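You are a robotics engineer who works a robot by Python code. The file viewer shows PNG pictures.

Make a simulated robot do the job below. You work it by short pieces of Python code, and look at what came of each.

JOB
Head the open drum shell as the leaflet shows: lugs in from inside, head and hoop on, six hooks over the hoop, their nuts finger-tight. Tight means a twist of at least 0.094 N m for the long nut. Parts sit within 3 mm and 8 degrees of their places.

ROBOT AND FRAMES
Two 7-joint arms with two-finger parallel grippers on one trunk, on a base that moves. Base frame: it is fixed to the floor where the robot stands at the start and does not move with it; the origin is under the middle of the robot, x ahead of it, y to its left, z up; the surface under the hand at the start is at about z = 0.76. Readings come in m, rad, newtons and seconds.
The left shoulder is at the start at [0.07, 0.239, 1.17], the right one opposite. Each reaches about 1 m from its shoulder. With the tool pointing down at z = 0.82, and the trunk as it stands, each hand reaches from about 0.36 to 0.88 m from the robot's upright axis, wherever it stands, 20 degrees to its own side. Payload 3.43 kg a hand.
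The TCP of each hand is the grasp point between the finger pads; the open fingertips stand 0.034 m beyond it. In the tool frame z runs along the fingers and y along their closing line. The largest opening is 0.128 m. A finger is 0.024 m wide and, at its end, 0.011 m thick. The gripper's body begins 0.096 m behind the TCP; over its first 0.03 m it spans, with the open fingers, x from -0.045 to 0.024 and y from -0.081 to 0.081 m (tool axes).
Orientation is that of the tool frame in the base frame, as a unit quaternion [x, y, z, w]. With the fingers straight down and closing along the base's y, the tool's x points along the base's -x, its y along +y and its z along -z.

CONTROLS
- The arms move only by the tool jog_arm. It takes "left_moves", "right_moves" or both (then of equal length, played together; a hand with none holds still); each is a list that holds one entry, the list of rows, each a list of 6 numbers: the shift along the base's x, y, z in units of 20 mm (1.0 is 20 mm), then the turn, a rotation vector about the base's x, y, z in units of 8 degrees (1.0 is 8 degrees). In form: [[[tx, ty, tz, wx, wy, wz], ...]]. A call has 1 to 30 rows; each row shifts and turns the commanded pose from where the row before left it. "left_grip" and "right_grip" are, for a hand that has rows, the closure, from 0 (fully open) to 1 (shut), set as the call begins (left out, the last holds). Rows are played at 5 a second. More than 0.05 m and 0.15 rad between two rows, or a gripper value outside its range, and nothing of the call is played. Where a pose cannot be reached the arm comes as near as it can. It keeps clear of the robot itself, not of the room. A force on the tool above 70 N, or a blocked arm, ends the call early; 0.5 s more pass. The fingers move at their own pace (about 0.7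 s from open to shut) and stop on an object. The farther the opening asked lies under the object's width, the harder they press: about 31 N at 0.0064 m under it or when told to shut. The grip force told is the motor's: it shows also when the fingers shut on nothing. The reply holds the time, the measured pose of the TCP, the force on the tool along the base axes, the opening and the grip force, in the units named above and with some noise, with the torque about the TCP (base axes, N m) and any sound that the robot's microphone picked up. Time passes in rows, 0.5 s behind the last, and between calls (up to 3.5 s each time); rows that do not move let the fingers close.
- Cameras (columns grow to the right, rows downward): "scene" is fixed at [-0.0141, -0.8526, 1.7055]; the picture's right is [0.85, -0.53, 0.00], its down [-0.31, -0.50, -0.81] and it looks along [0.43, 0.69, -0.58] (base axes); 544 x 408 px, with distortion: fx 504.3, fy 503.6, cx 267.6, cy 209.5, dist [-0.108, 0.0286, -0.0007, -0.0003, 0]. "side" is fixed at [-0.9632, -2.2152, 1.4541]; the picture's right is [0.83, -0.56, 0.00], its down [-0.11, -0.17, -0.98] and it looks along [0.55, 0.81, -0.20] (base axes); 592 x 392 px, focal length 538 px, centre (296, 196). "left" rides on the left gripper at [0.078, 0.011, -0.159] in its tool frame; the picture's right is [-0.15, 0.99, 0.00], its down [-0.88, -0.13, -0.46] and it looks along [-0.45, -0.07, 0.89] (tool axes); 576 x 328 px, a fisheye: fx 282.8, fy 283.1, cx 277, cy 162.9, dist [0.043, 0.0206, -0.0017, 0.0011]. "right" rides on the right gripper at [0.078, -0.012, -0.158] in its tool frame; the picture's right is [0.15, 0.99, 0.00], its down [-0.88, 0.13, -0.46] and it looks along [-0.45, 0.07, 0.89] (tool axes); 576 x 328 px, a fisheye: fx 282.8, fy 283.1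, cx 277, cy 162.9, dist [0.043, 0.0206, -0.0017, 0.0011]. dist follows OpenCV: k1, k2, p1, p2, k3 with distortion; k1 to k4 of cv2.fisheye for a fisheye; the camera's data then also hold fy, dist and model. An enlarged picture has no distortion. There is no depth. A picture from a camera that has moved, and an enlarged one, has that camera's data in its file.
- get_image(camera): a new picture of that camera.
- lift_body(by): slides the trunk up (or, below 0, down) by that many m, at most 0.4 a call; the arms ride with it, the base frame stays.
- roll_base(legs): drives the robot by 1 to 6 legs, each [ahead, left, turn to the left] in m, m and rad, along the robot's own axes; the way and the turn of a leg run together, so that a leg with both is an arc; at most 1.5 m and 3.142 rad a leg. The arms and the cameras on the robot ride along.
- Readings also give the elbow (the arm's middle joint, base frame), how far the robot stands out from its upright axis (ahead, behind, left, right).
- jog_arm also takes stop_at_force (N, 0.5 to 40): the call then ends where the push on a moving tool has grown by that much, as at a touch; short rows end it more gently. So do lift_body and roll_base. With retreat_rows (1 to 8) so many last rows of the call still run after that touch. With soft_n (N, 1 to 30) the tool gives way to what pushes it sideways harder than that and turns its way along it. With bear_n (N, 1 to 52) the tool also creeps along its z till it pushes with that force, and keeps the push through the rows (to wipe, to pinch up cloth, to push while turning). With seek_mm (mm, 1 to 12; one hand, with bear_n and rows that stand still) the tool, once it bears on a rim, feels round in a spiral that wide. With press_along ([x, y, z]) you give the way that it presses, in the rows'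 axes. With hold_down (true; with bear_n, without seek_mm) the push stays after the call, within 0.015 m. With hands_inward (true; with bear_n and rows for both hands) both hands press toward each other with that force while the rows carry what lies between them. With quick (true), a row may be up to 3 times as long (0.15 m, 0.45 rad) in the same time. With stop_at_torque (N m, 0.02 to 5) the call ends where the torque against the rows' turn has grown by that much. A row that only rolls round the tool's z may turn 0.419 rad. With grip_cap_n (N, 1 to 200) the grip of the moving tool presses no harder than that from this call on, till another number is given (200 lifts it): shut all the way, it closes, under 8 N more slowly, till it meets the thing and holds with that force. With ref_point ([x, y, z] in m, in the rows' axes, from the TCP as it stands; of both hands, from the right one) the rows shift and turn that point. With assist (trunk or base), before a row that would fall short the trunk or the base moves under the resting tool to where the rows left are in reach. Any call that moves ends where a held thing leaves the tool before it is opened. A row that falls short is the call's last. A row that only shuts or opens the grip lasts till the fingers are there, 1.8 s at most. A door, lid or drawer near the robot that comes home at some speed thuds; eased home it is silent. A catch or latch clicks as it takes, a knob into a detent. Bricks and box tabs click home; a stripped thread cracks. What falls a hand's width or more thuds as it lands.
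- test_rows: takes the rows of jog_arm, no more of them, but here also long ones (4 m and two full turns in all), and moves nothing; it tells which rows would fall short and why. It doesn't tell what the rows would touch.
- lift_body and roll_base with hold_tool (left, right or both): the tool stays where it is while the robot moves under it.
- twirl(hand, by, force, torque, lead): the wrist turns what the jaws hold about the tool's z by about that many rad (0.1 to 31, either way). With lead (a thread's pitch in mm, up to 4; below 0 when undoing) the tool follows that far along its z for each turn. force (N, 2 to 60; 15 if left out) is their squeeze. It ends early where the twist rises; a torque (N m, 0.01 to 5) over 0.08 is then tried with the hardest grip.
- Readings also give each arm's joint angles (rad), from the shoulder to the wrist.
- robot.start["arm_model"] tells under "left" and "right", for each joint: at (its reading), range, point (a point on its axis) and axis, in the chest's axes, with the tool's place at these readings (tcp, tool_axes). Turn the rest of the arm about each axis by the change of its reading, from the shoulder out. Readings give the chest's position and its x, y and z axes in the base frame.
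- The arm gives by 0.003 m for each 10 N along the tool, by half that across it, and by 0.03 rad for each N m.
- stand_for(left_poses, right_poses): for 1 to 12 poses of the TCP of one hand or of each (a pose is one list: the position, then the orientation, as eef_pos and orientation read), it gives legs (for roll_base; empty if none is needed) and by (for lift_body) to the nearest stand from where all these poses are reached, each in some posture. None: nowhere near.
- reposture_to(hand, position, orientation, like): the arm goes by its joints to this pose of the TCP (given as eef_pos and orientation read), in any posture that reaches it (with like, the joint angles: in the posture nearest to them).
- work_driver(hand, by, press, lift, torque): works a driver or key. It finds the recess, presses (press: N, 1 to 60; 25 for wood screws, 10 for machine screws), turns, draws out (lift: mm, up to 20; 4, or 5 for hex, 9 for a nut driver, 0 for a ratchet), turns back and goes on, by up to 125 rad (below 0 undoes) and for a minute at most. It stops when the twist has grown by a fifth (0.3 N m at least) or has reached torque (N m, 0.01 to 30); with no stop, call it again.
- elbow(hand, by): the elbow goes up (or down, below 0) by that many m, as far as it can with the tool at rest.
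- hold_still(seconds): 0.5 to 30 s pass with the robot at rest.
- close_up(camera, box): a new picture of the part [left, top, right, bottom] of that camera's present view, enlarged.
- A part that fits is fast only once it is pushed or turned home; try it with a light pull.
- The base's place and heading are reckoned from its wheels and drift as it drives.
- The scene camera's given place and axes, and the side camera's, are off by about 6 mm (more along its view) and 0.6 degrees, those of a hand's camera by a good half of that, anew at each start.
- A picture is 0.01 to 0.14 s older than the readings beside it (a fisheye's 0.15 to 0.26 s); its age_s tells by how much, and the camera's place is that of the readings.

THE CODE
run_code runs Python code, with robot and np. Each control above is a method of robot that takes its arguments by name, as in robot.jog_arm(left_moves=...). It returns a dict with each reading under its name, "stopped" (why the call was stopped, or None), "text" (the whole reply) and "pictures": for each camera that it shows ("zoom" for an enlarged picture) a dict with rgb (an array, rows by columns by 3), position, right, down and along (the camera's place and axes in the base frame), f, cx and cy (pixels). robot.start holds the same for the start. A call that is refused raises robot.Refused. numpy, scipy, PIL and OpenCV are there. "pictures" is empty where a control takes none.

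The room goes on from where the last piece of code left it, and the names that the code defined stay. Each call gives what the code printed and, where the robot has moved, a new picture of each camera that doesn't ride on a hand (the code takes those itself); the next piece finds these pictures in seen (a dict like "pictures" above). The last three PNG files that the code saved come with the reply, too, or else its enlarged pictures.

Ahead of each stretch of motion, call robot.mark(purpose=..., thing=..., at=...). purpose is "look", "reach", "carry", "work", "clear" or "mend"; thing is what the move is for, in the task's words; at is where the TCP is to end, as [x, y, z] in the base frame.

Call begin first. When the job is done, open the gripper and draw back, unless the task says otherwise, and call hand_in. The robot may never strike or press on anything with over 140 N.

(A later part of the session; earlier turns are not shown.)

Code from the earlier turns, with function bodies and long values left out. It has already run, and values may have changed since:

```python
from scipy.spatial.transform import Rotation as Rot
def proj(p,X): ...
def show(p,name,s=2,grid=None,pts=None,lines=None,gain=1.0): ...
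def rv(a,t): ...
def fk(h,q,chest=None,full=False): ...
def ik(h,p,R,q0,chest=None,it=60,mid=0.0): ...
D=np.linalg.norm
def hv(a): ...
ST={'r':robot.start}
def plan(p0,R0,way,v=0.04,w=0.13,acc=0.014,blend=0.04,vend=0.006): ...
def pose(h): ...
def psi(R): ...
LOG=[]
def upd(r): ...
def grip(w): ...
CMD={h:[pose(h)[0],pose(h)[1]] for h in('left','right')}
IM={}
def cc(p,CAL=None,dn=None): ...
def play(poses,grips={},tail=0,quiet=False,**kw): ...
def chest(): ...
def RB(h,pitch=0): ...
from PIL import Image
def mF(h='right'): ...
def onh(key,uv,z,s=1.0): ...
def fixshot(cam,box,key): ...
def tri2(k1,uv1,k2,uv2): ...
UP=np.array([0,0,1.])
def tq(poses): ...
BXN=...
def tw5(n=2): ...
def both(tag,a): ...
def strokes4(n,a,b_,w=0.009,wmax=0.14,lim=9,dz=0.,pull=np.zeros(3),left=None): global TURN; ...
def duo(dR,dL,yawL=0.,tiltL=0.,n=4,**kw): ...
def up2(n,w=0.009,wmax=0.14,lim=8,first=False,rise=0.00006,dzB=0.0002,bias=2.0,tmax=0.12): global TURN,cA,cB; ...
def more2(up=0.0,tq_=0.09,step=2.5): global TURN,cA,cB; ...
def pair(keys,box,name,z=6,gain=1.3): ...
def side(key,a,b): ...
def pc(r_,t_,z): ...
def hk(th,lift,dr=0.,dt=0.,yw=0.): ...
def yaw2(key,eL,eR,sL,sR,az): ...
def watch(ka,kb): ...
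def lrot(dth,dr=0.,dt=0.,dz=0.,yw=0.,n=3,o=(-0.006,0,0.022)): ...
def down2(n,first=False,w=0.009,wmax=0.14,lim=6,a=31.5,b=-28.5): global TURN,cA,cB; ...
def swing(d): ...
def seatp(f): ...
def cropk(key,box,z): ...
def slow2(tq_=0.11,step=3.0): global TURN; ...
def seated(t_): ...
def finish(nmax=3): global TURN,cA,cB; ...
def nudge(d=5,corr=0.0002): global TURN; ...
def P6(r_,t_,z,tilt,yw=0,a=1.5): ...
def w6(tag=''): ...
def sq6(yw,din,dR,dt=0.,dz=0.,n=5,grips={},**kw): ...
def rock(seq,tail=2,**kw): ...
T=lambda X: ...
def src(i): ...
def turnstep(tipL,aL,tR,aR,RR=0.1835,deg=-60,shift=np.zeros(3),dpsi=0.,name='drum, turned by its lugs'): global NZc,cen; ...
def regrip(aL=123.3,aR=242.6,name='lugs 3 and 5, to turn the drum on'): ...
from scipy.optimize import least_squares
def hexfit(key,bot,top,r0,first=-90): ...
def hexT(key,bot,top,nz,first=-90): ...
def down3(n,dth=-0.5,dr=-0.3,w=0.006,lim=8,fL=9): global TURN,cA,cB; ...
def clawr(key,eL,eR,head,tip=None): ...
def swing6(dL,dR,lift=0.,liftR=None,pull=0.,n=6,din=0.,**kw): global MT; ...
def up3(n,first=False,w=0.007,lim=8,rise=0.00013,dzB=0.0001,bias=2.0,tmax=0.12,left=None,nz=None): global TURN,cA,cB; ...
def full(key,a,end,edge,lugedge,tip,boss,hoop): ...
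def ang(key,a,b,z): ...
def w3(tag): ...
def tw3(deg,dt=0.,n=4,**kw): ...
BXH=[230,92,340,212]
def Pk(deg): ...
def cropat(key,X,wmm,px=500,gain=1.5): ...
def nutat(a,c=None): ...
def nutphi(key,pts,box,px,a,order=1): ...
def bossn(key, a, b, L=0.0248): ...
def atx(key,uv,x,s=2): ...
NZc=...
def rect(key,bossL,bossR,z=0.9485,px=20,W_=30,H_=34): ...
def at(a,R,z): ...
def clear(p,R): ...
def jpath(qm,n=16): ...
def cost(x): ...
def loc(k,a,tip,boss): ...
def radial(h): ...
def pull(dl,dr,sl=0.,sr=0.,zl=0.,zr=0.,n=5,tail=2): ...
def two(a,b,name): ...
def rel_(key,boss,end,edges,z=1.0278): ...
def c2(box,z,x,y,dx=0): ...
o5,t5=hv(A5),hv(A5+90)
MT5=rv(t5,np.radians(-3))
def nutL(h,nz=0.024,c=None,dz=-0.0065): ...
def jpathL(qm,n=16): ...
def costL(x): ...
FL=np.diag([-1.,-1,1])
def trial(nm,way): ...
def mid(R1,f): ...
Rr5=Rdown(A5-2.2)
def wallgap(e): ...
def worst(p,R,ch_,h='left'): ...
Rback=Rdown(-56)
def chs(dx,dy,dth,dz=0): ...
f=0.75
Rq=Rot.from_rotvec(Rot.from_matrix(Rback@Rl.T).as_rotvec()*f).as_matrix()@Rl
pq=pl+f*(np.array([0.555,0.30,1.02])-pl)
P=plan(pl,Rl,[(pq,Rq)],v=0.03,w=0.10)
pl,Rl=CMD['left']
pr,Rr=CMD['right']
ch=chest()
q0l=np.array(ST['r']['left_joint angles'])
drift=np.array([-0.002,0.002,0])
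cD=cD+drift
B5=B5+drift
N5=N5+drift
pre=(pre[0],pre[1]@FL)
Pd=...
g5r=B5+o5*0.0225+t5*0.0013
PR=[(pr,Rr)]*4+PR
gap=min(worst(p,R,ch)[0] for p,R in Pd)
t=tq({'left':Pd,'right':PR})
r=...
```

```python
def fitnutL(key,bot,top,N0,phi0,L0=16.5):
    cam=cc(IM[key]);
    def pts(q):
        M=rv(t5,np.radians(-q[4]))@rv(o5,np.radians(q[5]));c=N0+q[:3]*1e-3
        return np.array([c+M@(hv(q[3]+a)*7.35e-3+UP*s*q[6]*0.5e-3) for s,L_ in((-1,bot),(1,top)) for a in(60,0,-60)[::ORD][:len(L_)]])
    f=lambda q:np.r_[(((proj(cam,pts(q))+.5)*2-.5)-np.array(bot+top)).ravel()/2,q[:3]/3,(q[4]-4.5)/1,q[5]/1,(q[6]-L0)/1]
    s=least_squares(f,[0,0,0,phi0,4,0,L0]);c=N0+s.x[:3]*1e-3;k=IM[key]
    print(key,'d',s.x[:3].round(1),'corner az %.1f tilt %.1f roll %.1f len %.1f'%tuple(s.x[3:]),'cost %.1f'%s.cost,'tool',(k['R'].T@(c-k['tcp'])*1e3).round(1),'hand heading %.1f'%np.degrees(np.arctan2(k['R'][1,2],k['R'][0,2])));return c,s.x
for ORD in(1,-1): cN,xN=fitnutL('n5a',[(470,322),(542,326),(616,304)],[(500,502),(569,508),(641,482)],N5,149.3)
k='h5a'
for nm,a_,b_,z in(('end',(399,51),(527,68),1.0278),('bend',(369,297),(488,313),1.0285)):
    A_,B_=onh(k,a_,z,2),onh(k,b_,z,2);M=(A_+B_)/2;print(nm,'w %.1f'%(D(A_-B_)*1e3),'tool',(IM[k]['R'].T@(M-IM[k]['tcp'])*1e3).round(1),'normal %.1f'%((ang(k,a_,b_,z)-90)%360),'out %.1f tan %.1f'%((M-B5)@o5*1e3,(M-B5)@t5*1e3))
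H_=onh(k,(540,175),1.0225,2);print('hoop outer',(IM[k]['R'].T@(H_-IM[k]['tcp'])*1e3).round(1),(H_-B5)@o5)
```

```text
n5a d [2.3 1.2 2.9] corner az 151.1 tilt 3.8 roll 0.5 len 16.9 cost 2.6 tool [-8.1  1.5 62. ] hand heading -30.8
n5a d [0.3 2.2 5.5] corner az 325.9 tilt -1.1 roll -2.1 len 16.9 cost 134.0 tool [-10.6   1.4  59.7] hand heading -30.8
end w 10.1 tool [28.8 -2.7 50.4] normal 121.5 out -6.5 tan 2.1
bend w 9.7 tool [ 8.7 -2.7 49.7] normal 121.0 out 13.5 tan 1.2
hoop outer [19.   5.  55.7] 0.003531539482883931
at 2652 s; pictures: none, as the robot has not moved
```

```python
ORD=1;cN,xN=fitnutL('n5a',[(470,322),(542,326),(616,304)],[(500,502),(569,508),(641,482)],N5,149.3)
pl,Rl=CMD['left'];pr,Rr=CMD['right'];dl=pl-pose('left')[0]
Rn=MT5@RB(-29.6)@FL;gl=cN+dl-Rn@np.array([-0.0078,0,0.029])
gr=pr+Rr@np.array([0.0042,-0.0027,0.042])
PL=plan(pl,Rl,[(gl-Rn[:,2]*0.022,Rn,0.004),(gl,Rn)],v=0.01);PR=plan(pr,Rr,[(np.r_[gr[:2],pr[2]-0.008],Rr,0.004),(gr,Rr)],v=0.012)
r=play({'left':PL,'right':PR},{'left':grip(0.021),'right':grip(0.022)},tail=2,stop_at_force=4)
print(r['left_joint angles'],r['left_elbow'])
fixshot('left',BXH,'n5b');fixshot('right',BXH,'h5b')
show(cc(IM['n5b']),'a.png',2,gain=1.6);show(cc(IM['h5b']),'b.png',2,gain=1.4)
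```

```text
n5a d [2.3 1.2 2.9] corner az 151.1 tilt 3.8 roll 0.5 len 16.9 cost 2.6 tool [-8.1  1.5 62. ] hand heading -30.8
l t 2654.3 p [0.567  0.2742 0.9239] psi -50.9 F [0.0, -0.32, -0.14] T [-0.03, 0.0, 0.02] w 0.0208 0.1 err [-0.2 -0.1  0.7] [-0.2  0.3  0.3] rows 6
r t 2654.3 p [0.5908 0.2611 1.0362] psi 120.8 F [0.18, 0.17, 0.01] T [0.04, 0.02, 0.0] w 0.022 0.0 err [-0.5 -0.6  0.2] [-0.   0.2 -0.1] rows 6
  >> stops so far: 3
[0.51, 0.801, -0.951, 1.836, 0.794, 0.012, 0.051] [0.053, 0.5279, 0.9789]
at 2654 s; pictures: scene, side, a.png, b.png
```

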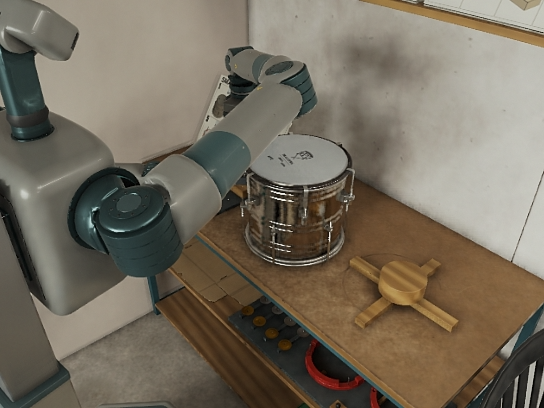

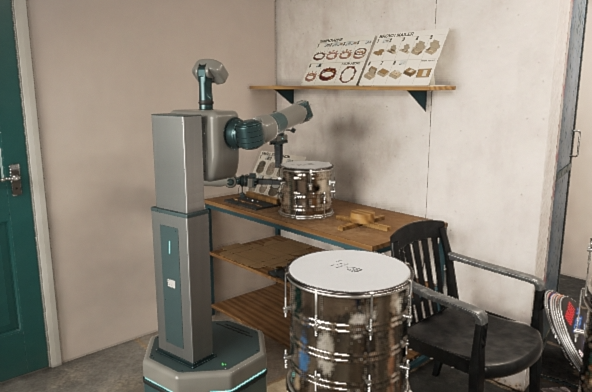

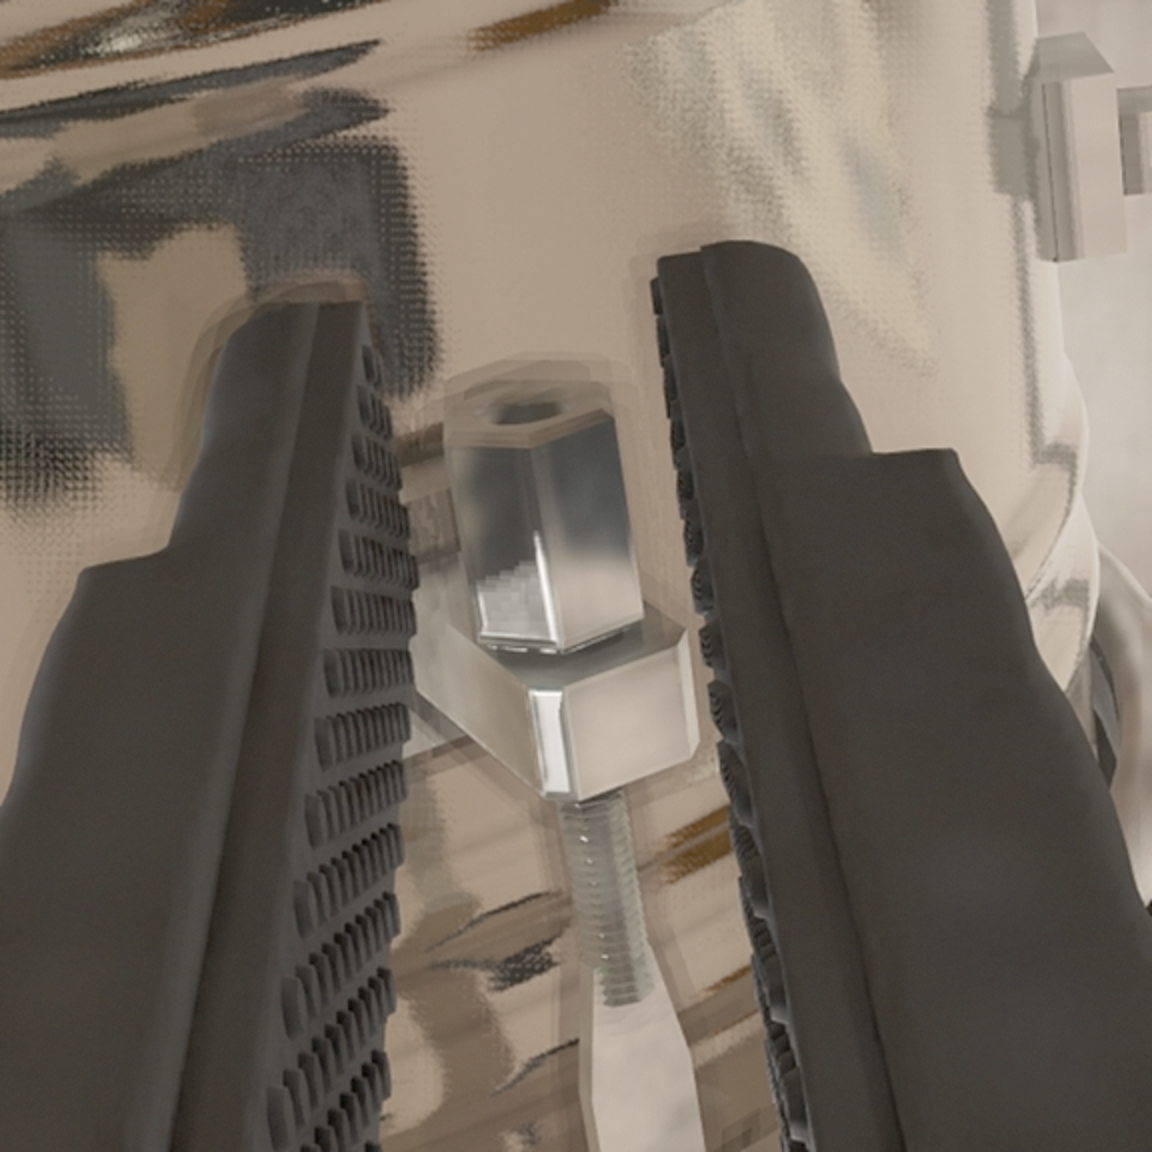

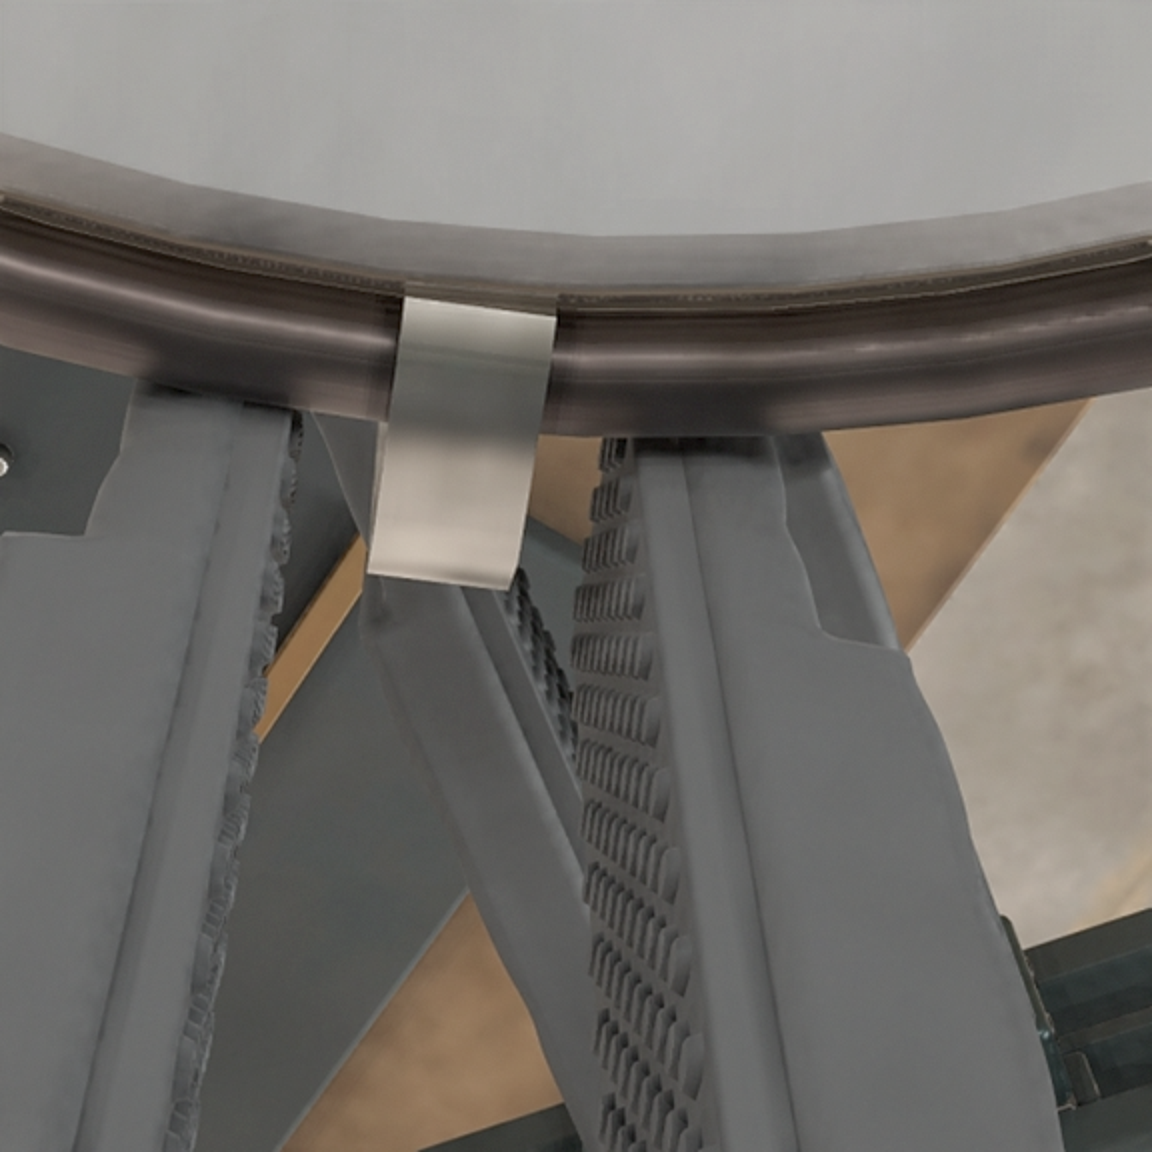

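```python
cN2,xN2=fitnutL('n5b',[(448,446),(528,447),(613,418)],[(479,643),(559,650),(643,617)],cN,149.3)
for nm,a_,b_ in (('bot front',(542,326),(528,447)),('top front',(569,508),(559,650)),('lug corner',(678,491),(686,627)),('lug corner2',(583,637),(577,799))):
    X,e=tri2('n5a',a_,'n5b',b_);print(nm,(IM['n5b']['R'].T@(X-IM['n5b']['tcp'])*1e3).round(1),'z %.4f'%X[2],'e %.1f'%(e*1e3))
def claw(k,end,bend):
    Y=[]
    for nm,(a_,b_),z in(('end',end,1.0278),('bend',bend,1.0285)):
        A_,B_=onh(k,a_,z,2),onh(k,b_,z,2);M=(A_+B_)/2;Y.append(M);print(k,nm,'w %.1f'%(D(A_-B_)*1e3),'tool',(IM[k]['R'].T@(M-IM[k]['tcp'])*1e3).round(1),'normal %.1f'%((ang(k,a_,b_,z)-90)%360))
    print('   axis %.1f'%np.degrees(np.arctan2(*(Y[1]-Y[0])[[1,0]])),'psi %.1f'%psi(IM[k]['R']));return Y
Y=claw('h5b',((407,297),(556,317)),((368,572),(509,589)))
H_=onh('h5b',(570,436),1.0225,2);print('hoop outer',(IM['h5b']['R'].T@(H_-IM['h5b']['tcp'])*1e3).round(1))
```

```text
n5b d [ 1.7 -1.  -0.1] corner az 150.1 tilt 3.1 roll 0.7 len 16.7 cost 6.9 tool [-6.3 -0.1 30.5] hand heading -29.3
bot front [-3.1 -0.8 36.4] z 0.9264 e 0.3
top front [-21.3  -0.9  36.8] z 0.9445 e 0.3
lug corner [-21.5   9.5  38.2] z 0.9449 e 0.6
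lug corner2 [-30.9  -1.   28.9] z 0.9546 e 0.3
h5b end w 9.8 tool [23.2 -0.2  8.7] normal 121.1
h5b bend w 9.7 tool [ 3.7 -0.4  8. ] normal 121.5
   axis 120.4 psi 120.8
hoop outer [13.1  7.3 14.1]
at 2654 s; pictures: none, as the robot has not moved
```

```python
pl,Rl=CMD['left'];pr,Rr=CMD['right']
gl=pl+Rl@np.array([0,-0.0001,0.0018]);Rn=rv(UP,np.radians(-0.4))@Rl;NZ=0.0282;cn=gl+Rl@np.array([-0.006,0,NZ]);gl=cn-Rn@np.array([-0.006,0,NZ])
gr=pr+Rr@np.array([-0.0009,-0.0003,0])
r=play({'left':[(gl,Rn)]*3,'right':[(gr,Rr)]*3},{'right':1.0},tail=2)
def tw(tag,n=2):
    S_=[ST['r']]
    for i in range(n): S_.append(upd(robot.hold_still(seconds=0.5)))
    Fl=np.mean([s.get('left_mean force',s['left_ft_force']) for s in S_],0);Fr=np.mean([s.get('right_mean force',s['right_ft_force']) for s in S_],0)
    R=pose('left')[1];Tl=np.mean([s['left_ft_torque'] for s in S_],0)-np.cross(R@[-0.006,0,NZ],Fl)
    Tr=np.mean([s['right_ft_torque'] for s in S_],0)-np.cross(-o5*0.019,Fr)
    hd=np.mean([np.degrees(np.arctan2(*Rot.from_quat(s['left_orientation']).as_matrix()[[1,0],2])) for s in S_])
    print(tag,'hd %.1f twist %.3f F o %.1f t %.1f z %.1f w %.4f | right Tz %.3f F o %.1f t %.1f z %.1f w %.4f'%(hd,-Tl[2],Fl@o5,Fl@t5,Fl[2],np.mean([s['left_gripper_width'] for s in S_]),Tr[2],Fr@o5,Fr@t5,Fr[2],S_[-1]['right_gripper_width']));return -Tl[2]
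fixshot('left',BXN if False else [256,128,316,188],'n5c');fixshot('right',BXH,'h5c')
if 0.0085<r['right_gripper_width']<0.0102 and D(mF('right'))<5 and D(mF('left'))<2:
    r=play({'left':[(gl,Rn)]*3},{'left':1.0},tail=2);tw('closed',1)
fixshot('left',[256,128,316,188],'n5d');fixshot('right',BXH,'h5d')
pair(['n5c','n5d'],[0,0,576,576],'a.png',z=1,gain=1.7);show(cc(IM['h5d']),'b.png',2,gain=1.4)
```

```text
l t 2655.4 p [0.5691 0.2717 0.9237] psi -57.8 F [0.0, -0.09, -0.06] T [-0.01, -0.03, -0.04] w 0.0208 0.1 err [ 0.3 -1.8  0.6] [0.1 0.  0.2] rows 5
r t 2655.4 p [0.5906 0.2614 1.0361] psi 120.8 F [0.63, -1.97, 0.27] T [0.03, -0.06, -0.02] w 0.0091 30.5 err [-0.5 -1.2  0.1] [-0.3  0.2 -0.1] rows 5
  >> stops so far: 3
l t 2656.8 p [0.569  0.2717 0.9237] psi -55.6 F [-0.74, -1.27, 0.27] T [-0.05, 0.06, -0.05] w 0.0123 30.6 err [ 0.2 -1.8  0.6] [-0.1  0.1  0. ] rows 5
  >> stops so far: 3
closed hd -29.9 twist -0.006 F o -0.9 t 2.0 z 0.5 w 0.0123 | right Tz -0.056 F o -2.8 t -0.1 z 0.4 w 0.0091
at 2657 s; pictures: scene, side, a.png, b.png
```

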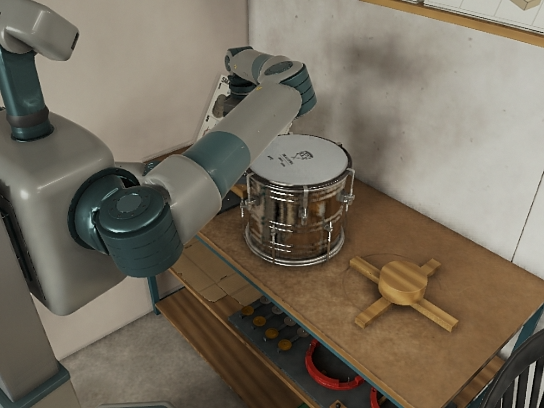

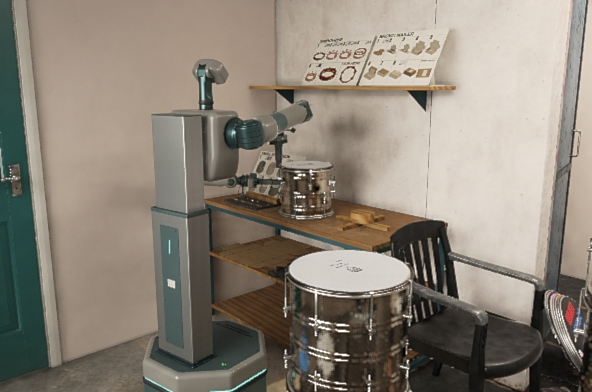

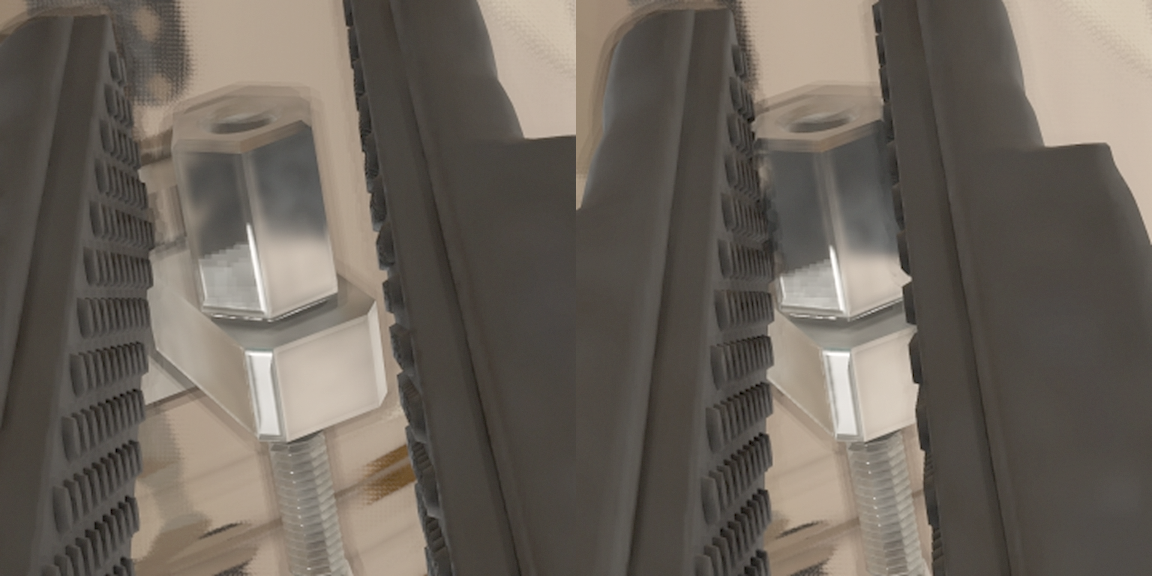

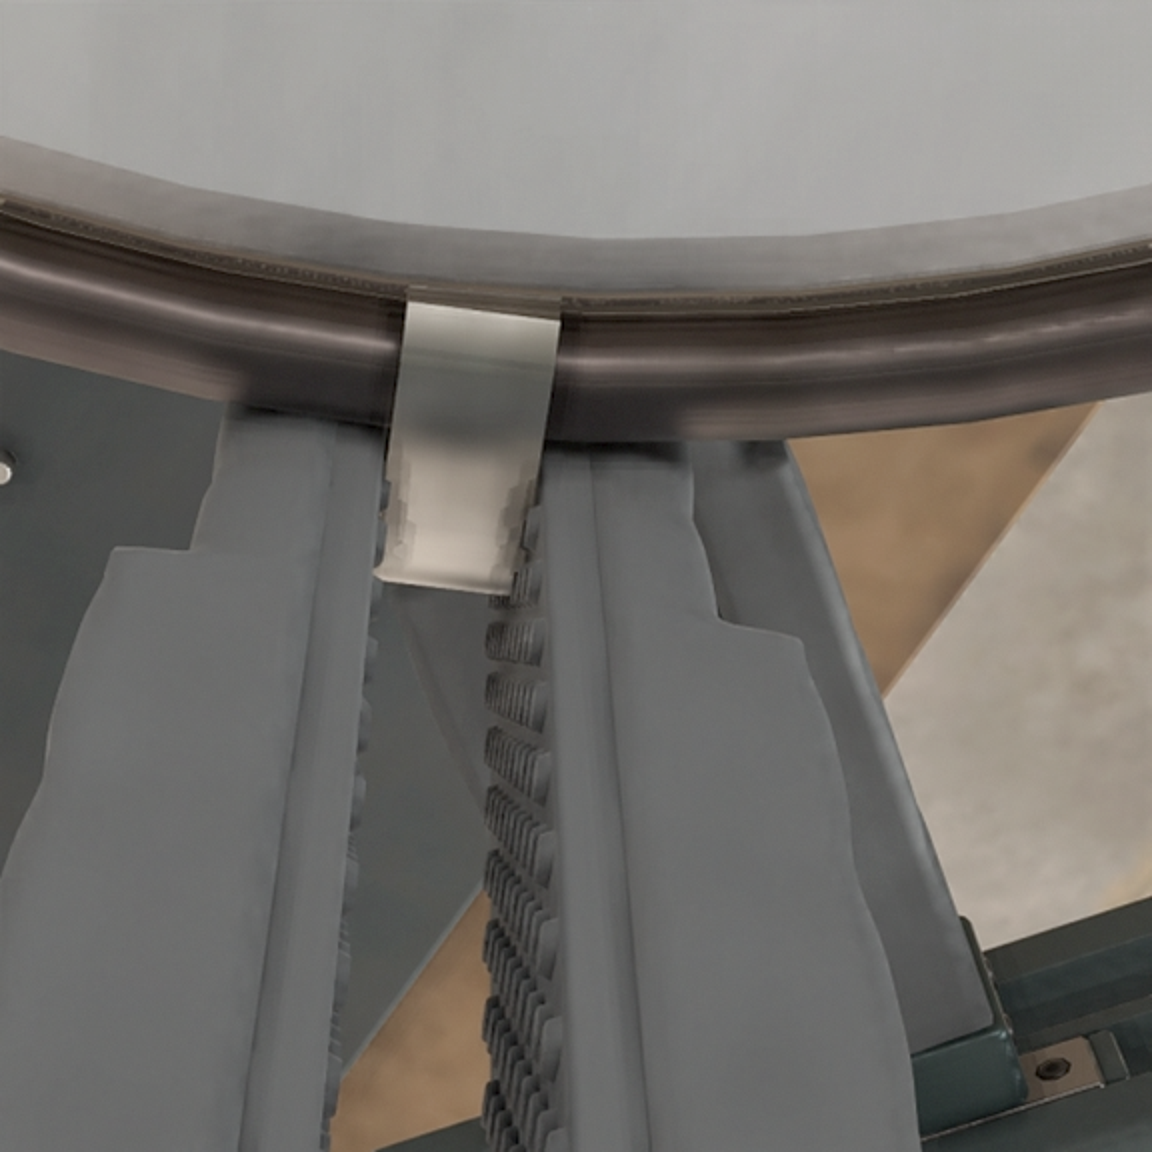

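```python
BN=[256,128,316,188]
def tstep(deg,tag,n=2,**kw):
    p,R=CMD['left'];c=p+R@np.array([-0.006,0,NZ]);ax=MT5@UP;P=[]
    for f in np.linspace(0,1,n+1)[1:]:
        Rn=rv(ax,np.radians(deg*f))@R;P.append((c-Rn@np.array([-0.006,0,NZ]),Rn))
    r=play({'left':P},quiet=True,tail=2,**kw)
    if r['stopped']: print(r['stopped'])
    t_=tw(tag,1);fixshot('left',BN,'n5'+tag);fixshot('right',[240,105,300,165],'h5'+tag);return t_
robot.mark(purpose='mend',thing='nut of hook 5 (snug it again)',at=list(map(float,CMD['left'][0])))
keys=['n5d'];fixshot('right',[240,105,300,165],'h5e0')
for i in range(1,5):
    t_=tstep(2.0,'e%d'%i);keys.append('n5e%d'%i)
    if t_>0.24 or ST['r']['left_gripper_width']>0.0128: break
pair(keys,[170,120,420,450],'a.png',z=1,gain=1.5)
```

```text
e1 hd -27.9 twist 0.058 F o -0.1 t 1.2 z 0.4 w 0.0123 | right Tz 0.044 F o -2.7 t -0.0 z 0.2 w 0.0091
e2 hd -26.0 twist 0.044 F o -0.5 t 1.4 z 1.1 w 0.0123 | right Tz 0.046 F o -2.8 t -0.2 z 0.4 w 0.0091
e3 hd -23.8 twist 0.041 F o -0.1 t 0.9 z 1.0 w 0.0123 | right Tz 0.069 F o -2.9 t -0.3 z 0.2 w 0.0091
e4 hd -21.9 twist 0.066 F o -0.2 t 0.5 z 0.8 w 0.0123 | right Tz 0.058 F o -2.8 t 0.2 z 0.3 w 0.0091
at 2663 s; pictures: scene, side, a.png
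```

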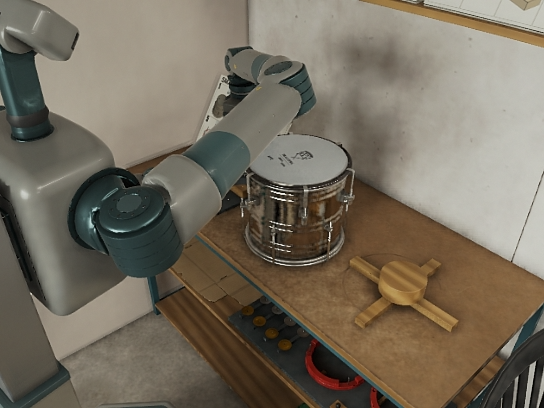

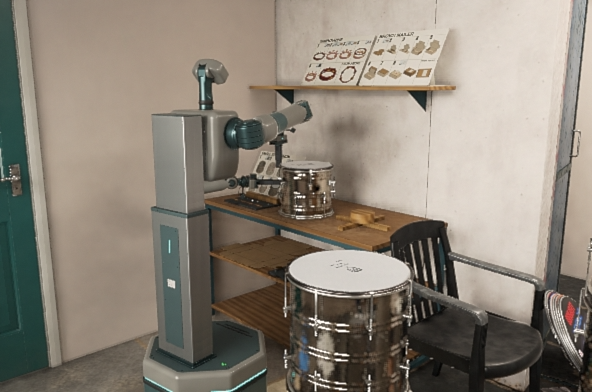

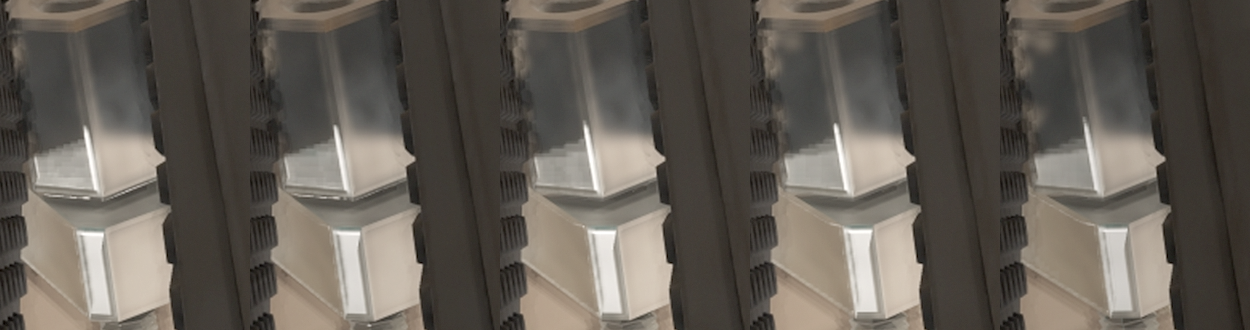

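```python
pair(['h5e0','h5e4'],[60,60,460,520],'b.png',z=1,gain=1.4)
for i in range(5,7):
    t_=tstep(2.0,'e%d'%i);keys.append('n5e%d'%i)
    if t_>0.2 or ST['r']['left_gripper_width']>0.0128 or D(mF('left'))>4: break
pair(keys[-3:],[100,60,480,480],'a.png',z=1,gain=1.5)
print(ST['r']['left_joint angles'],ST['r']['left_elbow'])
```

```text
e5 hd -20.4 twist 0.184 F o -0.7 t 2.1 z 1.3 w 0.0123 | right Tz 0.169 F o -2.9 t -0.1 z 0.3 w 0.0091
e6 hd -18.4 twist 0.284 F o 0.5 t -0.7 z 1.1 w 0.0121 | right Tz 0.208 F o -3.1 t 0.7 z 0.6 w 0.0091
[0.208, 0.538, -0.522, 1.936, 0.555, -0.281, 0.002] [0.0163, 0.4253, 0.8834]
at 2666 s; pictures: scene, side, b.png, a.png
```

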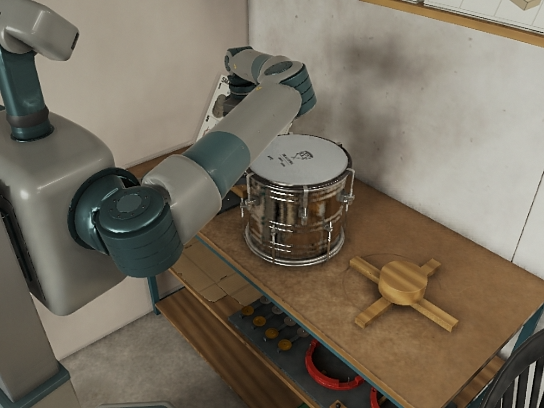

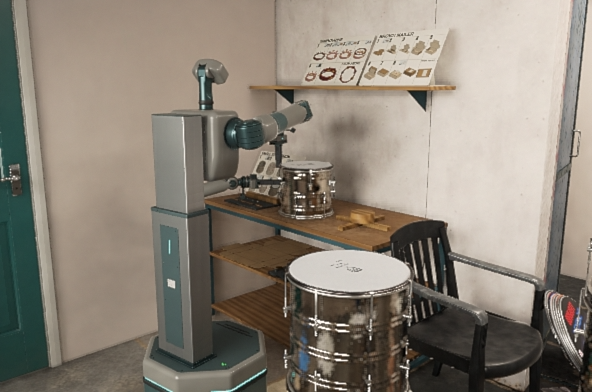

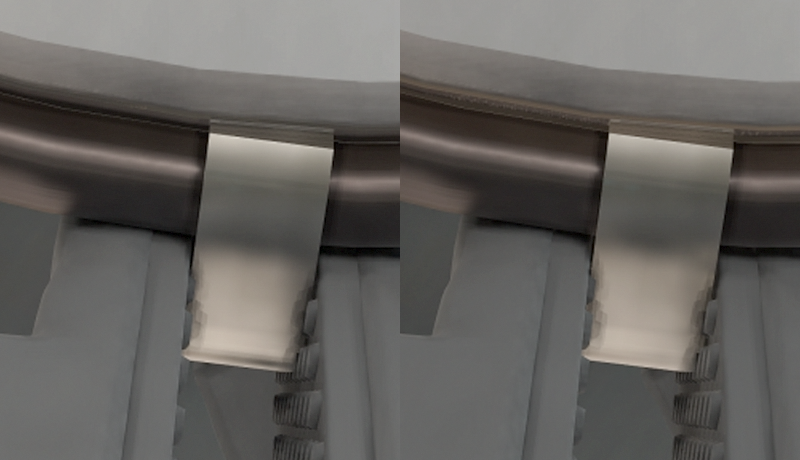

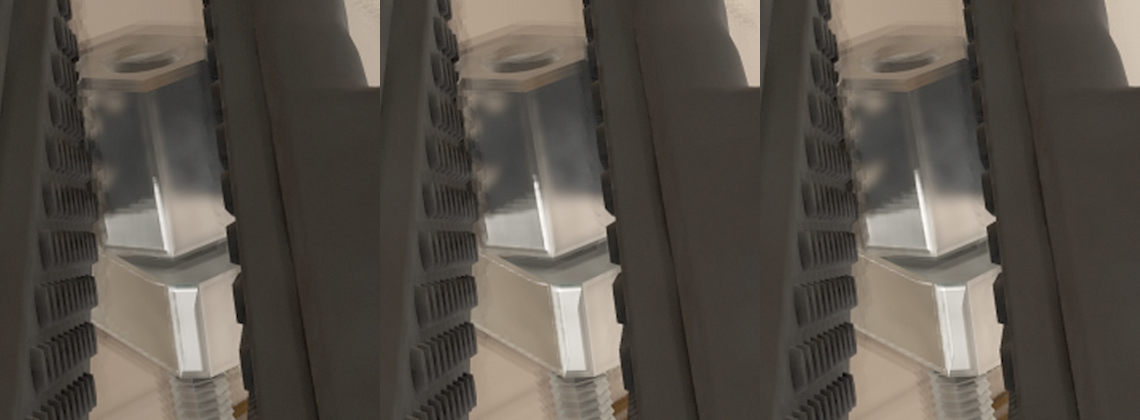

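```python
rows_=[]
for i,e in enumerate(LOG[:975]):
    R=Rot.from_quat(e['right_orientation']).as_matrix()
    if abs(R[2,2])<0.3 and e['right_eef_pos'][2]<0.936 and e['clock']>1555:
        F=np.array(e.get('right_mean force',e['right_ft_force']));T_=np.array(e['right_ft_torque'])-np.cross(R[:,2]*NZc,F)
        rows_.append((i,e['clock'],np.degrees(np.arctan2(R[1,2],R[0,2])),-T_[2],e['right_gripper_width'],e['left_gripper_width'],e['left_ft_torque'][2],e['right_eef_pos'][0],e['right_eef_pos'][1]))
for o in rows_:
    if o[0]<700 or 715<o[0]<760: print('%d t%.0f hd %.1f tw %.2f w %.4f lw %.4f lT %.2f (%.2f %.2f)'%o)
```

```text
tw -0.06 w 0.0121 lw 0.0091 lT -0.06 (0.50 0.13)
620 t1704 hd 32.1 tw -0.01 w 0.0205 lw 0.0091 lT 0.00 (0.50 0.10)
621 t1707 hd -27.9 tw -0.10 w 0.0123 lw 0.0091 lT -0.05 (0.50 0.13)
622 t1710 hd 32.3 tw 0.02 w 0.0205 lw 0.0091 lT 0.00 (0.50 0.10)
623 t1713 hd -28.0 tw -0.04 w 0.0124 lw 0.0091 lT -0.01 (0.50 0.13)
624 t1716 hd 32.4 tw 0.01 w 0.0201 lw 0.0091 lT 0.01 (0.50 0.10)
625 t1719 hd -28.1 tw -0.04 w 0.0125 lw 0.0091 lT -0.06 (0.50 0.13)
626 t1722 hd 32.0 tw -0.03 w 0.0202 lw 0.0091 lT 0.01 (0.50 0.10)
627 t1724 hd -28.0 tw -0.02 w 0.0124 lw 0.0091 lT -0.02 (0.50 0.13)
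628 t1727 hd -27.9 tw -0.04 w 0.0124 lw 0.0091 lT 0.00 (0.50 0.13)
629 t1729 hd -27.9 tw 0.00 w 0.0123 lw 0.0091 lT -0.07 (0.50 0.13)
630 t1730 hd -27.7 tw -0.04 w 0.0123 lw 0.0091 lT 0.00 (0.49 0.13)
631 t1732 hd -27.7 tw -0.00 w 0.0123 lw 0.0091 lT -0.02 (0.49 0.13)
632 t1733 hd -27.7 tw -0.01 w 0.0123 lw 0.0091 lT -0.04 (0.49 0.13)
633 t1734 hd -27.7 tw -0.06 w 0.0123 lw 0.0091 lT 0.04 (0.49 0.13)
634 t1735 hd -27.7 tw 0.00 w 0.0203 lw 0.0091 lT 0.02 (0.49 0.13)
635 t1736 hd -27.6 tw 0.00 w 0.0203 lw 0.0091 lT 0.01 (0.49 0.13)
636 t1739 hd 32.4 tw 0.02 w 0.0124 lw 0.0091 lT -0.02 (0.49 0.10)
637 t1743 hd -28.0 tw -0.00 w 0.0197 lw 0.0091 lT 0.01 (0.50 0.13)
638 t1746 hd 32.1 tw 0.04 w 0.0123 lw 0.0091 lT 0.02 (0.50 0.10)
639 t1749 hd -27.7 tw -0.01 w 0.0208 lw 0.0091 lT -0.03 (0.49 0.13)
640 t1752 hd 31.9 tw 0.01 w 0.0126 lw 0.0091 lT 0.01 (0.50 0.10)
641 t1756 hd -27.7 tw -0.03 w 0.0207 lw 0.0091 lT -0.05 (0.49 0.13)
642 t1759 hd 32.0 tw 0.00 w 0.0127 lw 0.0091 lT 0.00 (0.50 0.10)
643 t1762 hd -27.7 tw 0.01 w 0.0204 lw 0.0091 lT -0.01 (0.49 0.13)
644 t1764 hd 32.1 tw 0.02 w 0.0125 lw 0.0091 lT -0.02 (0.50 0.10)
645 t1768 hd -27.8 tw 0.02 w 0.0203 lw 0.0091 lT -0.03 (0.49 0.13)
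646 t1770 hd 31.8 tw 0.01 w 0.0125 lw 0.0091 lT 0.02 (0.49 0.10)
647 t1773 hd -27.7 tw -0.03 w 0.0207 lw 0.0091 lT 0.00 (0.49 0.13)
648 t1776 hd 32.0 tw 0.00 w 0.0125 lw 0.0091 lT -0.03 (0.49 0.10)
649 t1779 hd -28.0 tw 0.03 w 0.0209 lw 0.0091 lT 0.01 (0.50 0.13)
650 t1782 hd 31.8 tw -0.00 w 0.0124 lw 0.0091 lT 0.01 (0.50 0.10)
651 t1785 hd -27.8 tw 0.02 w 0.0208 lw 0.0091 lT 0.00 (0.49 0.13)
652 t1788 hd 32.0 tw -0.02 w 0.0125 lw 0.0091 lT -0.01 (0.50 0.10)
653 t1791 hd -27.8 tw -0.01 w 0.0201 lw 0.0091 lT 0.02 (0.49 0.13)
654 t1794 hd 32.1 tw -0.01 w 0.0126 lw 0.0091 lT 0.01 (0.50 0.10)
655 t1797 hd -27.8 tw -0.01 w 0.0205 lw 0.0091 lT -0.03 (0.49 0.13)
656 t1800 hd 31.9 tw 0.04 w 0.0122 lw 0.0091 lT 0.05 (0.50 0.10)
657 t1803 hd -28.0 tw -0.01 w 0.0206 lw 0.0091 lT -0.02 (0.49 0.13)
658 t1806 hd 31.8 tw 0.04 w 0.0125 lw 0.0091 lT -0.01 (0.50 0.10)
659 t1809 hd -27.7 tw -0.01 w 0.0204 lw 0.0091 lT -0.04 (0.49 0.13)
660 t1812 hd 31.9 tw 0.01 w 0.0121 lw 0.0091 lT 0.02 (0.50 0.10)
661 t1815 hd -27.9 tw 0.00 w 0.0202 lw 0.0091 lT -0.01 (0.49 0.13)
662 t1818 hd 31.9 tw 0.04 w 0.0121 lw 0.0091 lT 0.06 (0.50 0.10)
663 t1822 hd -27.9 tw -0.00 w 0.0202 lw 0.0091 lT -0.01 (0.49 0.13)
664 t1825 hd 31.8 tw 0.08 w 0.0120 lw 0.0091 lT 0.03 (0.50 0.10)
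665 t1828 hd -28.1 tw 0.01 w 0.0203 lw 0.0091 lT -0.05 (0.49 0.13)
666 t1831 hd 31.3 tw 0.09 w 0.0122 lw 0.0091 lT 0.04 (0.50 0.10)
667 t1834 hd -28.0 tw 0.02 w 0.0202 lw 0.0091 lT -0.08 (0.50 0.13)
668 t1834 hd -27.9 tw 0.04 w 0.0202 lw 0.0091 lT -0.04 (0.50 0.13)
669 t1837 hd -2.4 tw 0.09 w 0.0121 lw 0.0091 lT 0.07 (0.49 0.12)
670 t1837 hd -2.2 tw 0.06 w 0.0121 lw 0.0091 lT 0.01 (0.49 0.12)
671 t1838 hd 1.8 tw 0.08 w 0.0121 lw 0.0091 lT 0.05 (0.49 0.11)
672 t1839 hd 2.1 tw 0.08 w 0.0121 lw 0.0091 lT 0.07 (0.49 0.11)
673 t1840 hd 5.6 tw 0.08 w 0.0121 lw 0.0091 lT 0.04 (0.49 0.11)
674 t1841 hd 5.7 tw 0.03 w 0.0121 lw 0.0091 lT 0.03 (0.49 0.11)
675 t1842 hd 9.7 tw 0.10 w 0.0121 lw 0.0091 lT 0.07 (0.49 0.11)
676 t1842 hd 10.0 tw 0.06 w 0.0121 lw 0.0091 lT 0.06 (0.49 0.11)
677 t1843 hd 13.8 tw 0.13 w 0.0121 lw 0.0091 lT 0.05 (0.49 0.11)
678 t1844 hd 14.0 tw 0.04 w 0.0121 lw 0.0091 lT 0.02 (0.49 0.11)
679 t1845 hd 18.0 tw 0.11 w 0.0121 lw 0.0091 lT 0.10 (0.49 0.11)
680 t1846 hd 17.9 tw 0.07 w 0.0121 lw 0.0091 lT 0.05 (0.49 0.11)
681 t1847 hd 21.7 tw 0.06 w 0.0121 lw 0.0091 lT 0.07 (0.49 0.10)
682 t1847 hd 21.8 tw 0.06 w 0.0121 lw 0.0091 lT 0.05 (0.49 0.10)
683 t1848 hd 26.0 tw 0.08 w 0.0121 lw 0.0091 lT 0.02 (0.50 0.10)
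684 t1849 hd 26.0 tw 0.05 w 0.0121 lw 0.0091 lT 0.00 (0.50 0.10)
685 t1850 hd 29.6 tw 0.09 w 0.0121 lw 0.0091 lT 0.00 (0.50 0.10)
686 t1850 hd 29.8 tw 0.05 w 0.0121 lw 0.0091 lT 0.04 (0.50 0.10)
687 t1854 hd -30.0 tw 0.03 w 0.0203 lw 0.0091 lT -0.03 (0.50 0.13)
688 t1855 hd -24.0 tw 0.09 w 0.0123 lw 0.0091 lT 0.05 (0.50 0.13)
689 t1860 hd 28.0 tw 0.10 w 0.0123 lw 0.0091 lT 0.07 (0.50 0.10)
690 t1860 hd 28.2 tw 0.09 w 0.0123 lw 0.0091 lT 0.09 (0.50 0.10)
691 t1864 hd -32.2 tw -0.01 w 0.0201 lw 0.0091 lT 0.00 (0.50 0.13)
692 t1865 hd -27.3 tw 0.09 w 0.0120 lw 0.0091 lT 0.04 (0.50 0.13)
693 t1867 hd -16.1 tw 0.12 w 0.0126 lw 0.0091 lT 0.00 (0.49 0.12)
694 t1867 hd -16.4 tw 0.11 w 0.0125 lw 0.0091 lT 0.04 (0.49 0.12)
695 t1868 hd -12.7 tw 0.29 w 0.0127 lw 0.0091 lT 0.14 (0.49 0.12)
696 t1869 hd -12.5 tw 0.24 w 0.0127 lw 0.0091 lT 0.13 (0.49 0.12)
697 t1870 hd -10.5 tw 0.32 w 0.0127 lw 0.0091 lT 0.16 (0.49 0.12)
698 t1870 hd -10.1 tw 0.29 w 0.0127 lw 0.0091 lT 0.14 (0.49 0.12)
699 t1872 hd -9.5 tw -0.03 w 0.0237 lw 0.0091 lT 0.01 (0.45 0.13)
716 t1899 hd 86.0 tw -0.06 w 0.0202 lw 0.0091 lT 0.03 (0.60 -0.04)
717 t1903 hd 26.4 tw -0.06 w 0.0122 lw 0.0091 lT 0.07 (0.58 -0.03)
718 t1906 hd 86.0 tw 0.00 w 0.0206 lw 0.0090 lT 0.03 (0.60 -0.04)
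719 t1908 hd 26.3 tw -0.05 w 0.0122 lw 0.0091 lT 0.01 (0.58 -0.03)
720 t1911 hd 86.0 tw -0.02 w 0.0203 lw 0.0091 lT 0.04 (0.60 -0.04)
721 t1914 hd 26.4 tw -0.03 w 0.0121 lw 0.0091 lT 0.03 (0.58 -0.03)
722 t1918 hd 86.2 tw -0.01 w 0.0201 lw 0.0091 lT 0.04 (0.60 -0.04)
723 t1921 hd 26.7 tw -0.03 w 0.0121 lw 0.0091 lT -0.01 (0.58 -0.03)
724 t1925 hd 85.8 tw -0.02 w 0.0200 lw 0.0091 lT -0.01 (0.60 -0.05)
725 t1928 hd 26.2 tw -0.01 w 0.0121 lw 0.0091 lT -0.02 (0.58 -0.03)
726 t1932 hd 86.1 tw -0.01 w 0.0201 lw 0.0091 lT 0.00 (0.60 -0.05)
727 t1935 hd 26.2 tw 0.01 w 0.0121 lw 0.0091 lT 0.01 (0.58 -0.03)
728 t1937 hd 25.8 tw 0.02 w 0.0121 lw 0.0091 lT 0.01 (0.57 -0.03)
729 t1938 hd 26.1 tw 0.02 w 0.0121 lw 0.0091 lT 0.10 (0.57 -0.03)
730 t1940 hd 85.7 tw 0.08 w 0.0121 lw 0.0091 lT -0.03 (0.60 -0.05)
731 t1944 hd 26.1 tw -0.01 w 0.0205 lw 0.0091 lT -0.02 (0.57 -0.03)
732 t1947 hd 86.0 tw 0.04 w 0.0124 lw 0.0091 lT 0.02 (0.60 -0.05)
733 t1950 hd 26.1 tw 0.05 w 0.0201 lw 0.0091 lT 0.00 (0.58 -0.03)
734 t1953 hd 86.0 tw 0.08 w 0.0122 lw 0.0091 lT 0.10 (0.60 -0.05)
735 t1956 hd 26.1 tw -0.00 w 0.0200 lw 0.0091 lT -0.01 (0.57 -0.03)
736 t1959 hd 85.9 tw 0.10 w 0.0121 lw 0.0091 lT 0.06 (0.60 -0.05)
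737 t1962 hd 26.5 tw -0.00 w 0.0201 lw 0.0091 lT 0.04 (0.57 -0.03)
738 t1964 hd 30.9 tw 0.07 w 0.0123 lw 0.0091 lT 0.05 (0.57 -0.04)
739 t1969 hd 85.6 tw 0.06 w 0.0123 lw 0.0091 lT 0.04 (0.60 -0.05)
740 t1969 hd 85.7 tw 0.06 w 0.0123 lw 0.0091 lT 0.03 (0.60 -0.05)
741 t1972 hd 25.7 tw -0.00 w 0.0203 lw 0.0091 lT 0.00 (0.57 -0.03)
742 t1974 hd 30.5 tw 0.08 w 0.0122 lw 0.0091 lT 0.04 (0.58 -0.03)
743 t1979 hd 80.8 tw 0.04 w 0.0122 lw 0.0091 lT 0.04 (0.60 -0.05)
744 t1979 hd 80.9 tw 0.07 w 0.0122 lw 0.0091 lT 0.02 (0.60 -0.05)
745 t1980 hd 85.9 tw 0.05 w 0.0122 lw 0.0091 lT 0.02 (0.60 -0.05)
746 t1984 hd 26.1 tw -0.03 w 0.0201 lw 0.0091 lT -0.01 (0.57 -0.03)
747 t1985 hd 30.7 tw 0.10 w 0.0121 lw 0.0091 lT 0.08 (0.58 -0.03)
748 t1990 hd 85.6 tw 0.14 w 0.0141 lw 0.0091 lT 0.13 (0.60 -0.05)
749 t1991 hd 85.7 tw 0.11 w 0.0141 lw 0.0091 lT 0.09 (0.60 -0.05)
750 t1993 hd 60.3 tw -0.02 w 0.0196 lw 0.0091 lT -0.02 (0.59 -0.04)
751 t1995 hd 64.4 tw 0.27 w 0.0127 lw 0.0091 lT 0.14 (0.59 -0.04)
752 t1995 hd 64.6 tw 0.24 w 0.0127 lw 0.0091 lT 0.11 (0.59 -0.04)
753 t1996 hd 67.0 tw 0.26 w 0.0129 lw 0.0091 lT 0.10 (0.59 -0.04)
754 t1998 hd 58.2 tw -0.02 w 0.0238 lw 0.0091 lT -0.01 (0.57 -0.09)
755 t2000 hd 58.2 tw 0.02 w 0.0238 lw 0.0243 lT 0.00 (0.57 -0.09)
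at 2666 s; pictures: none, as the robot has not moved
```

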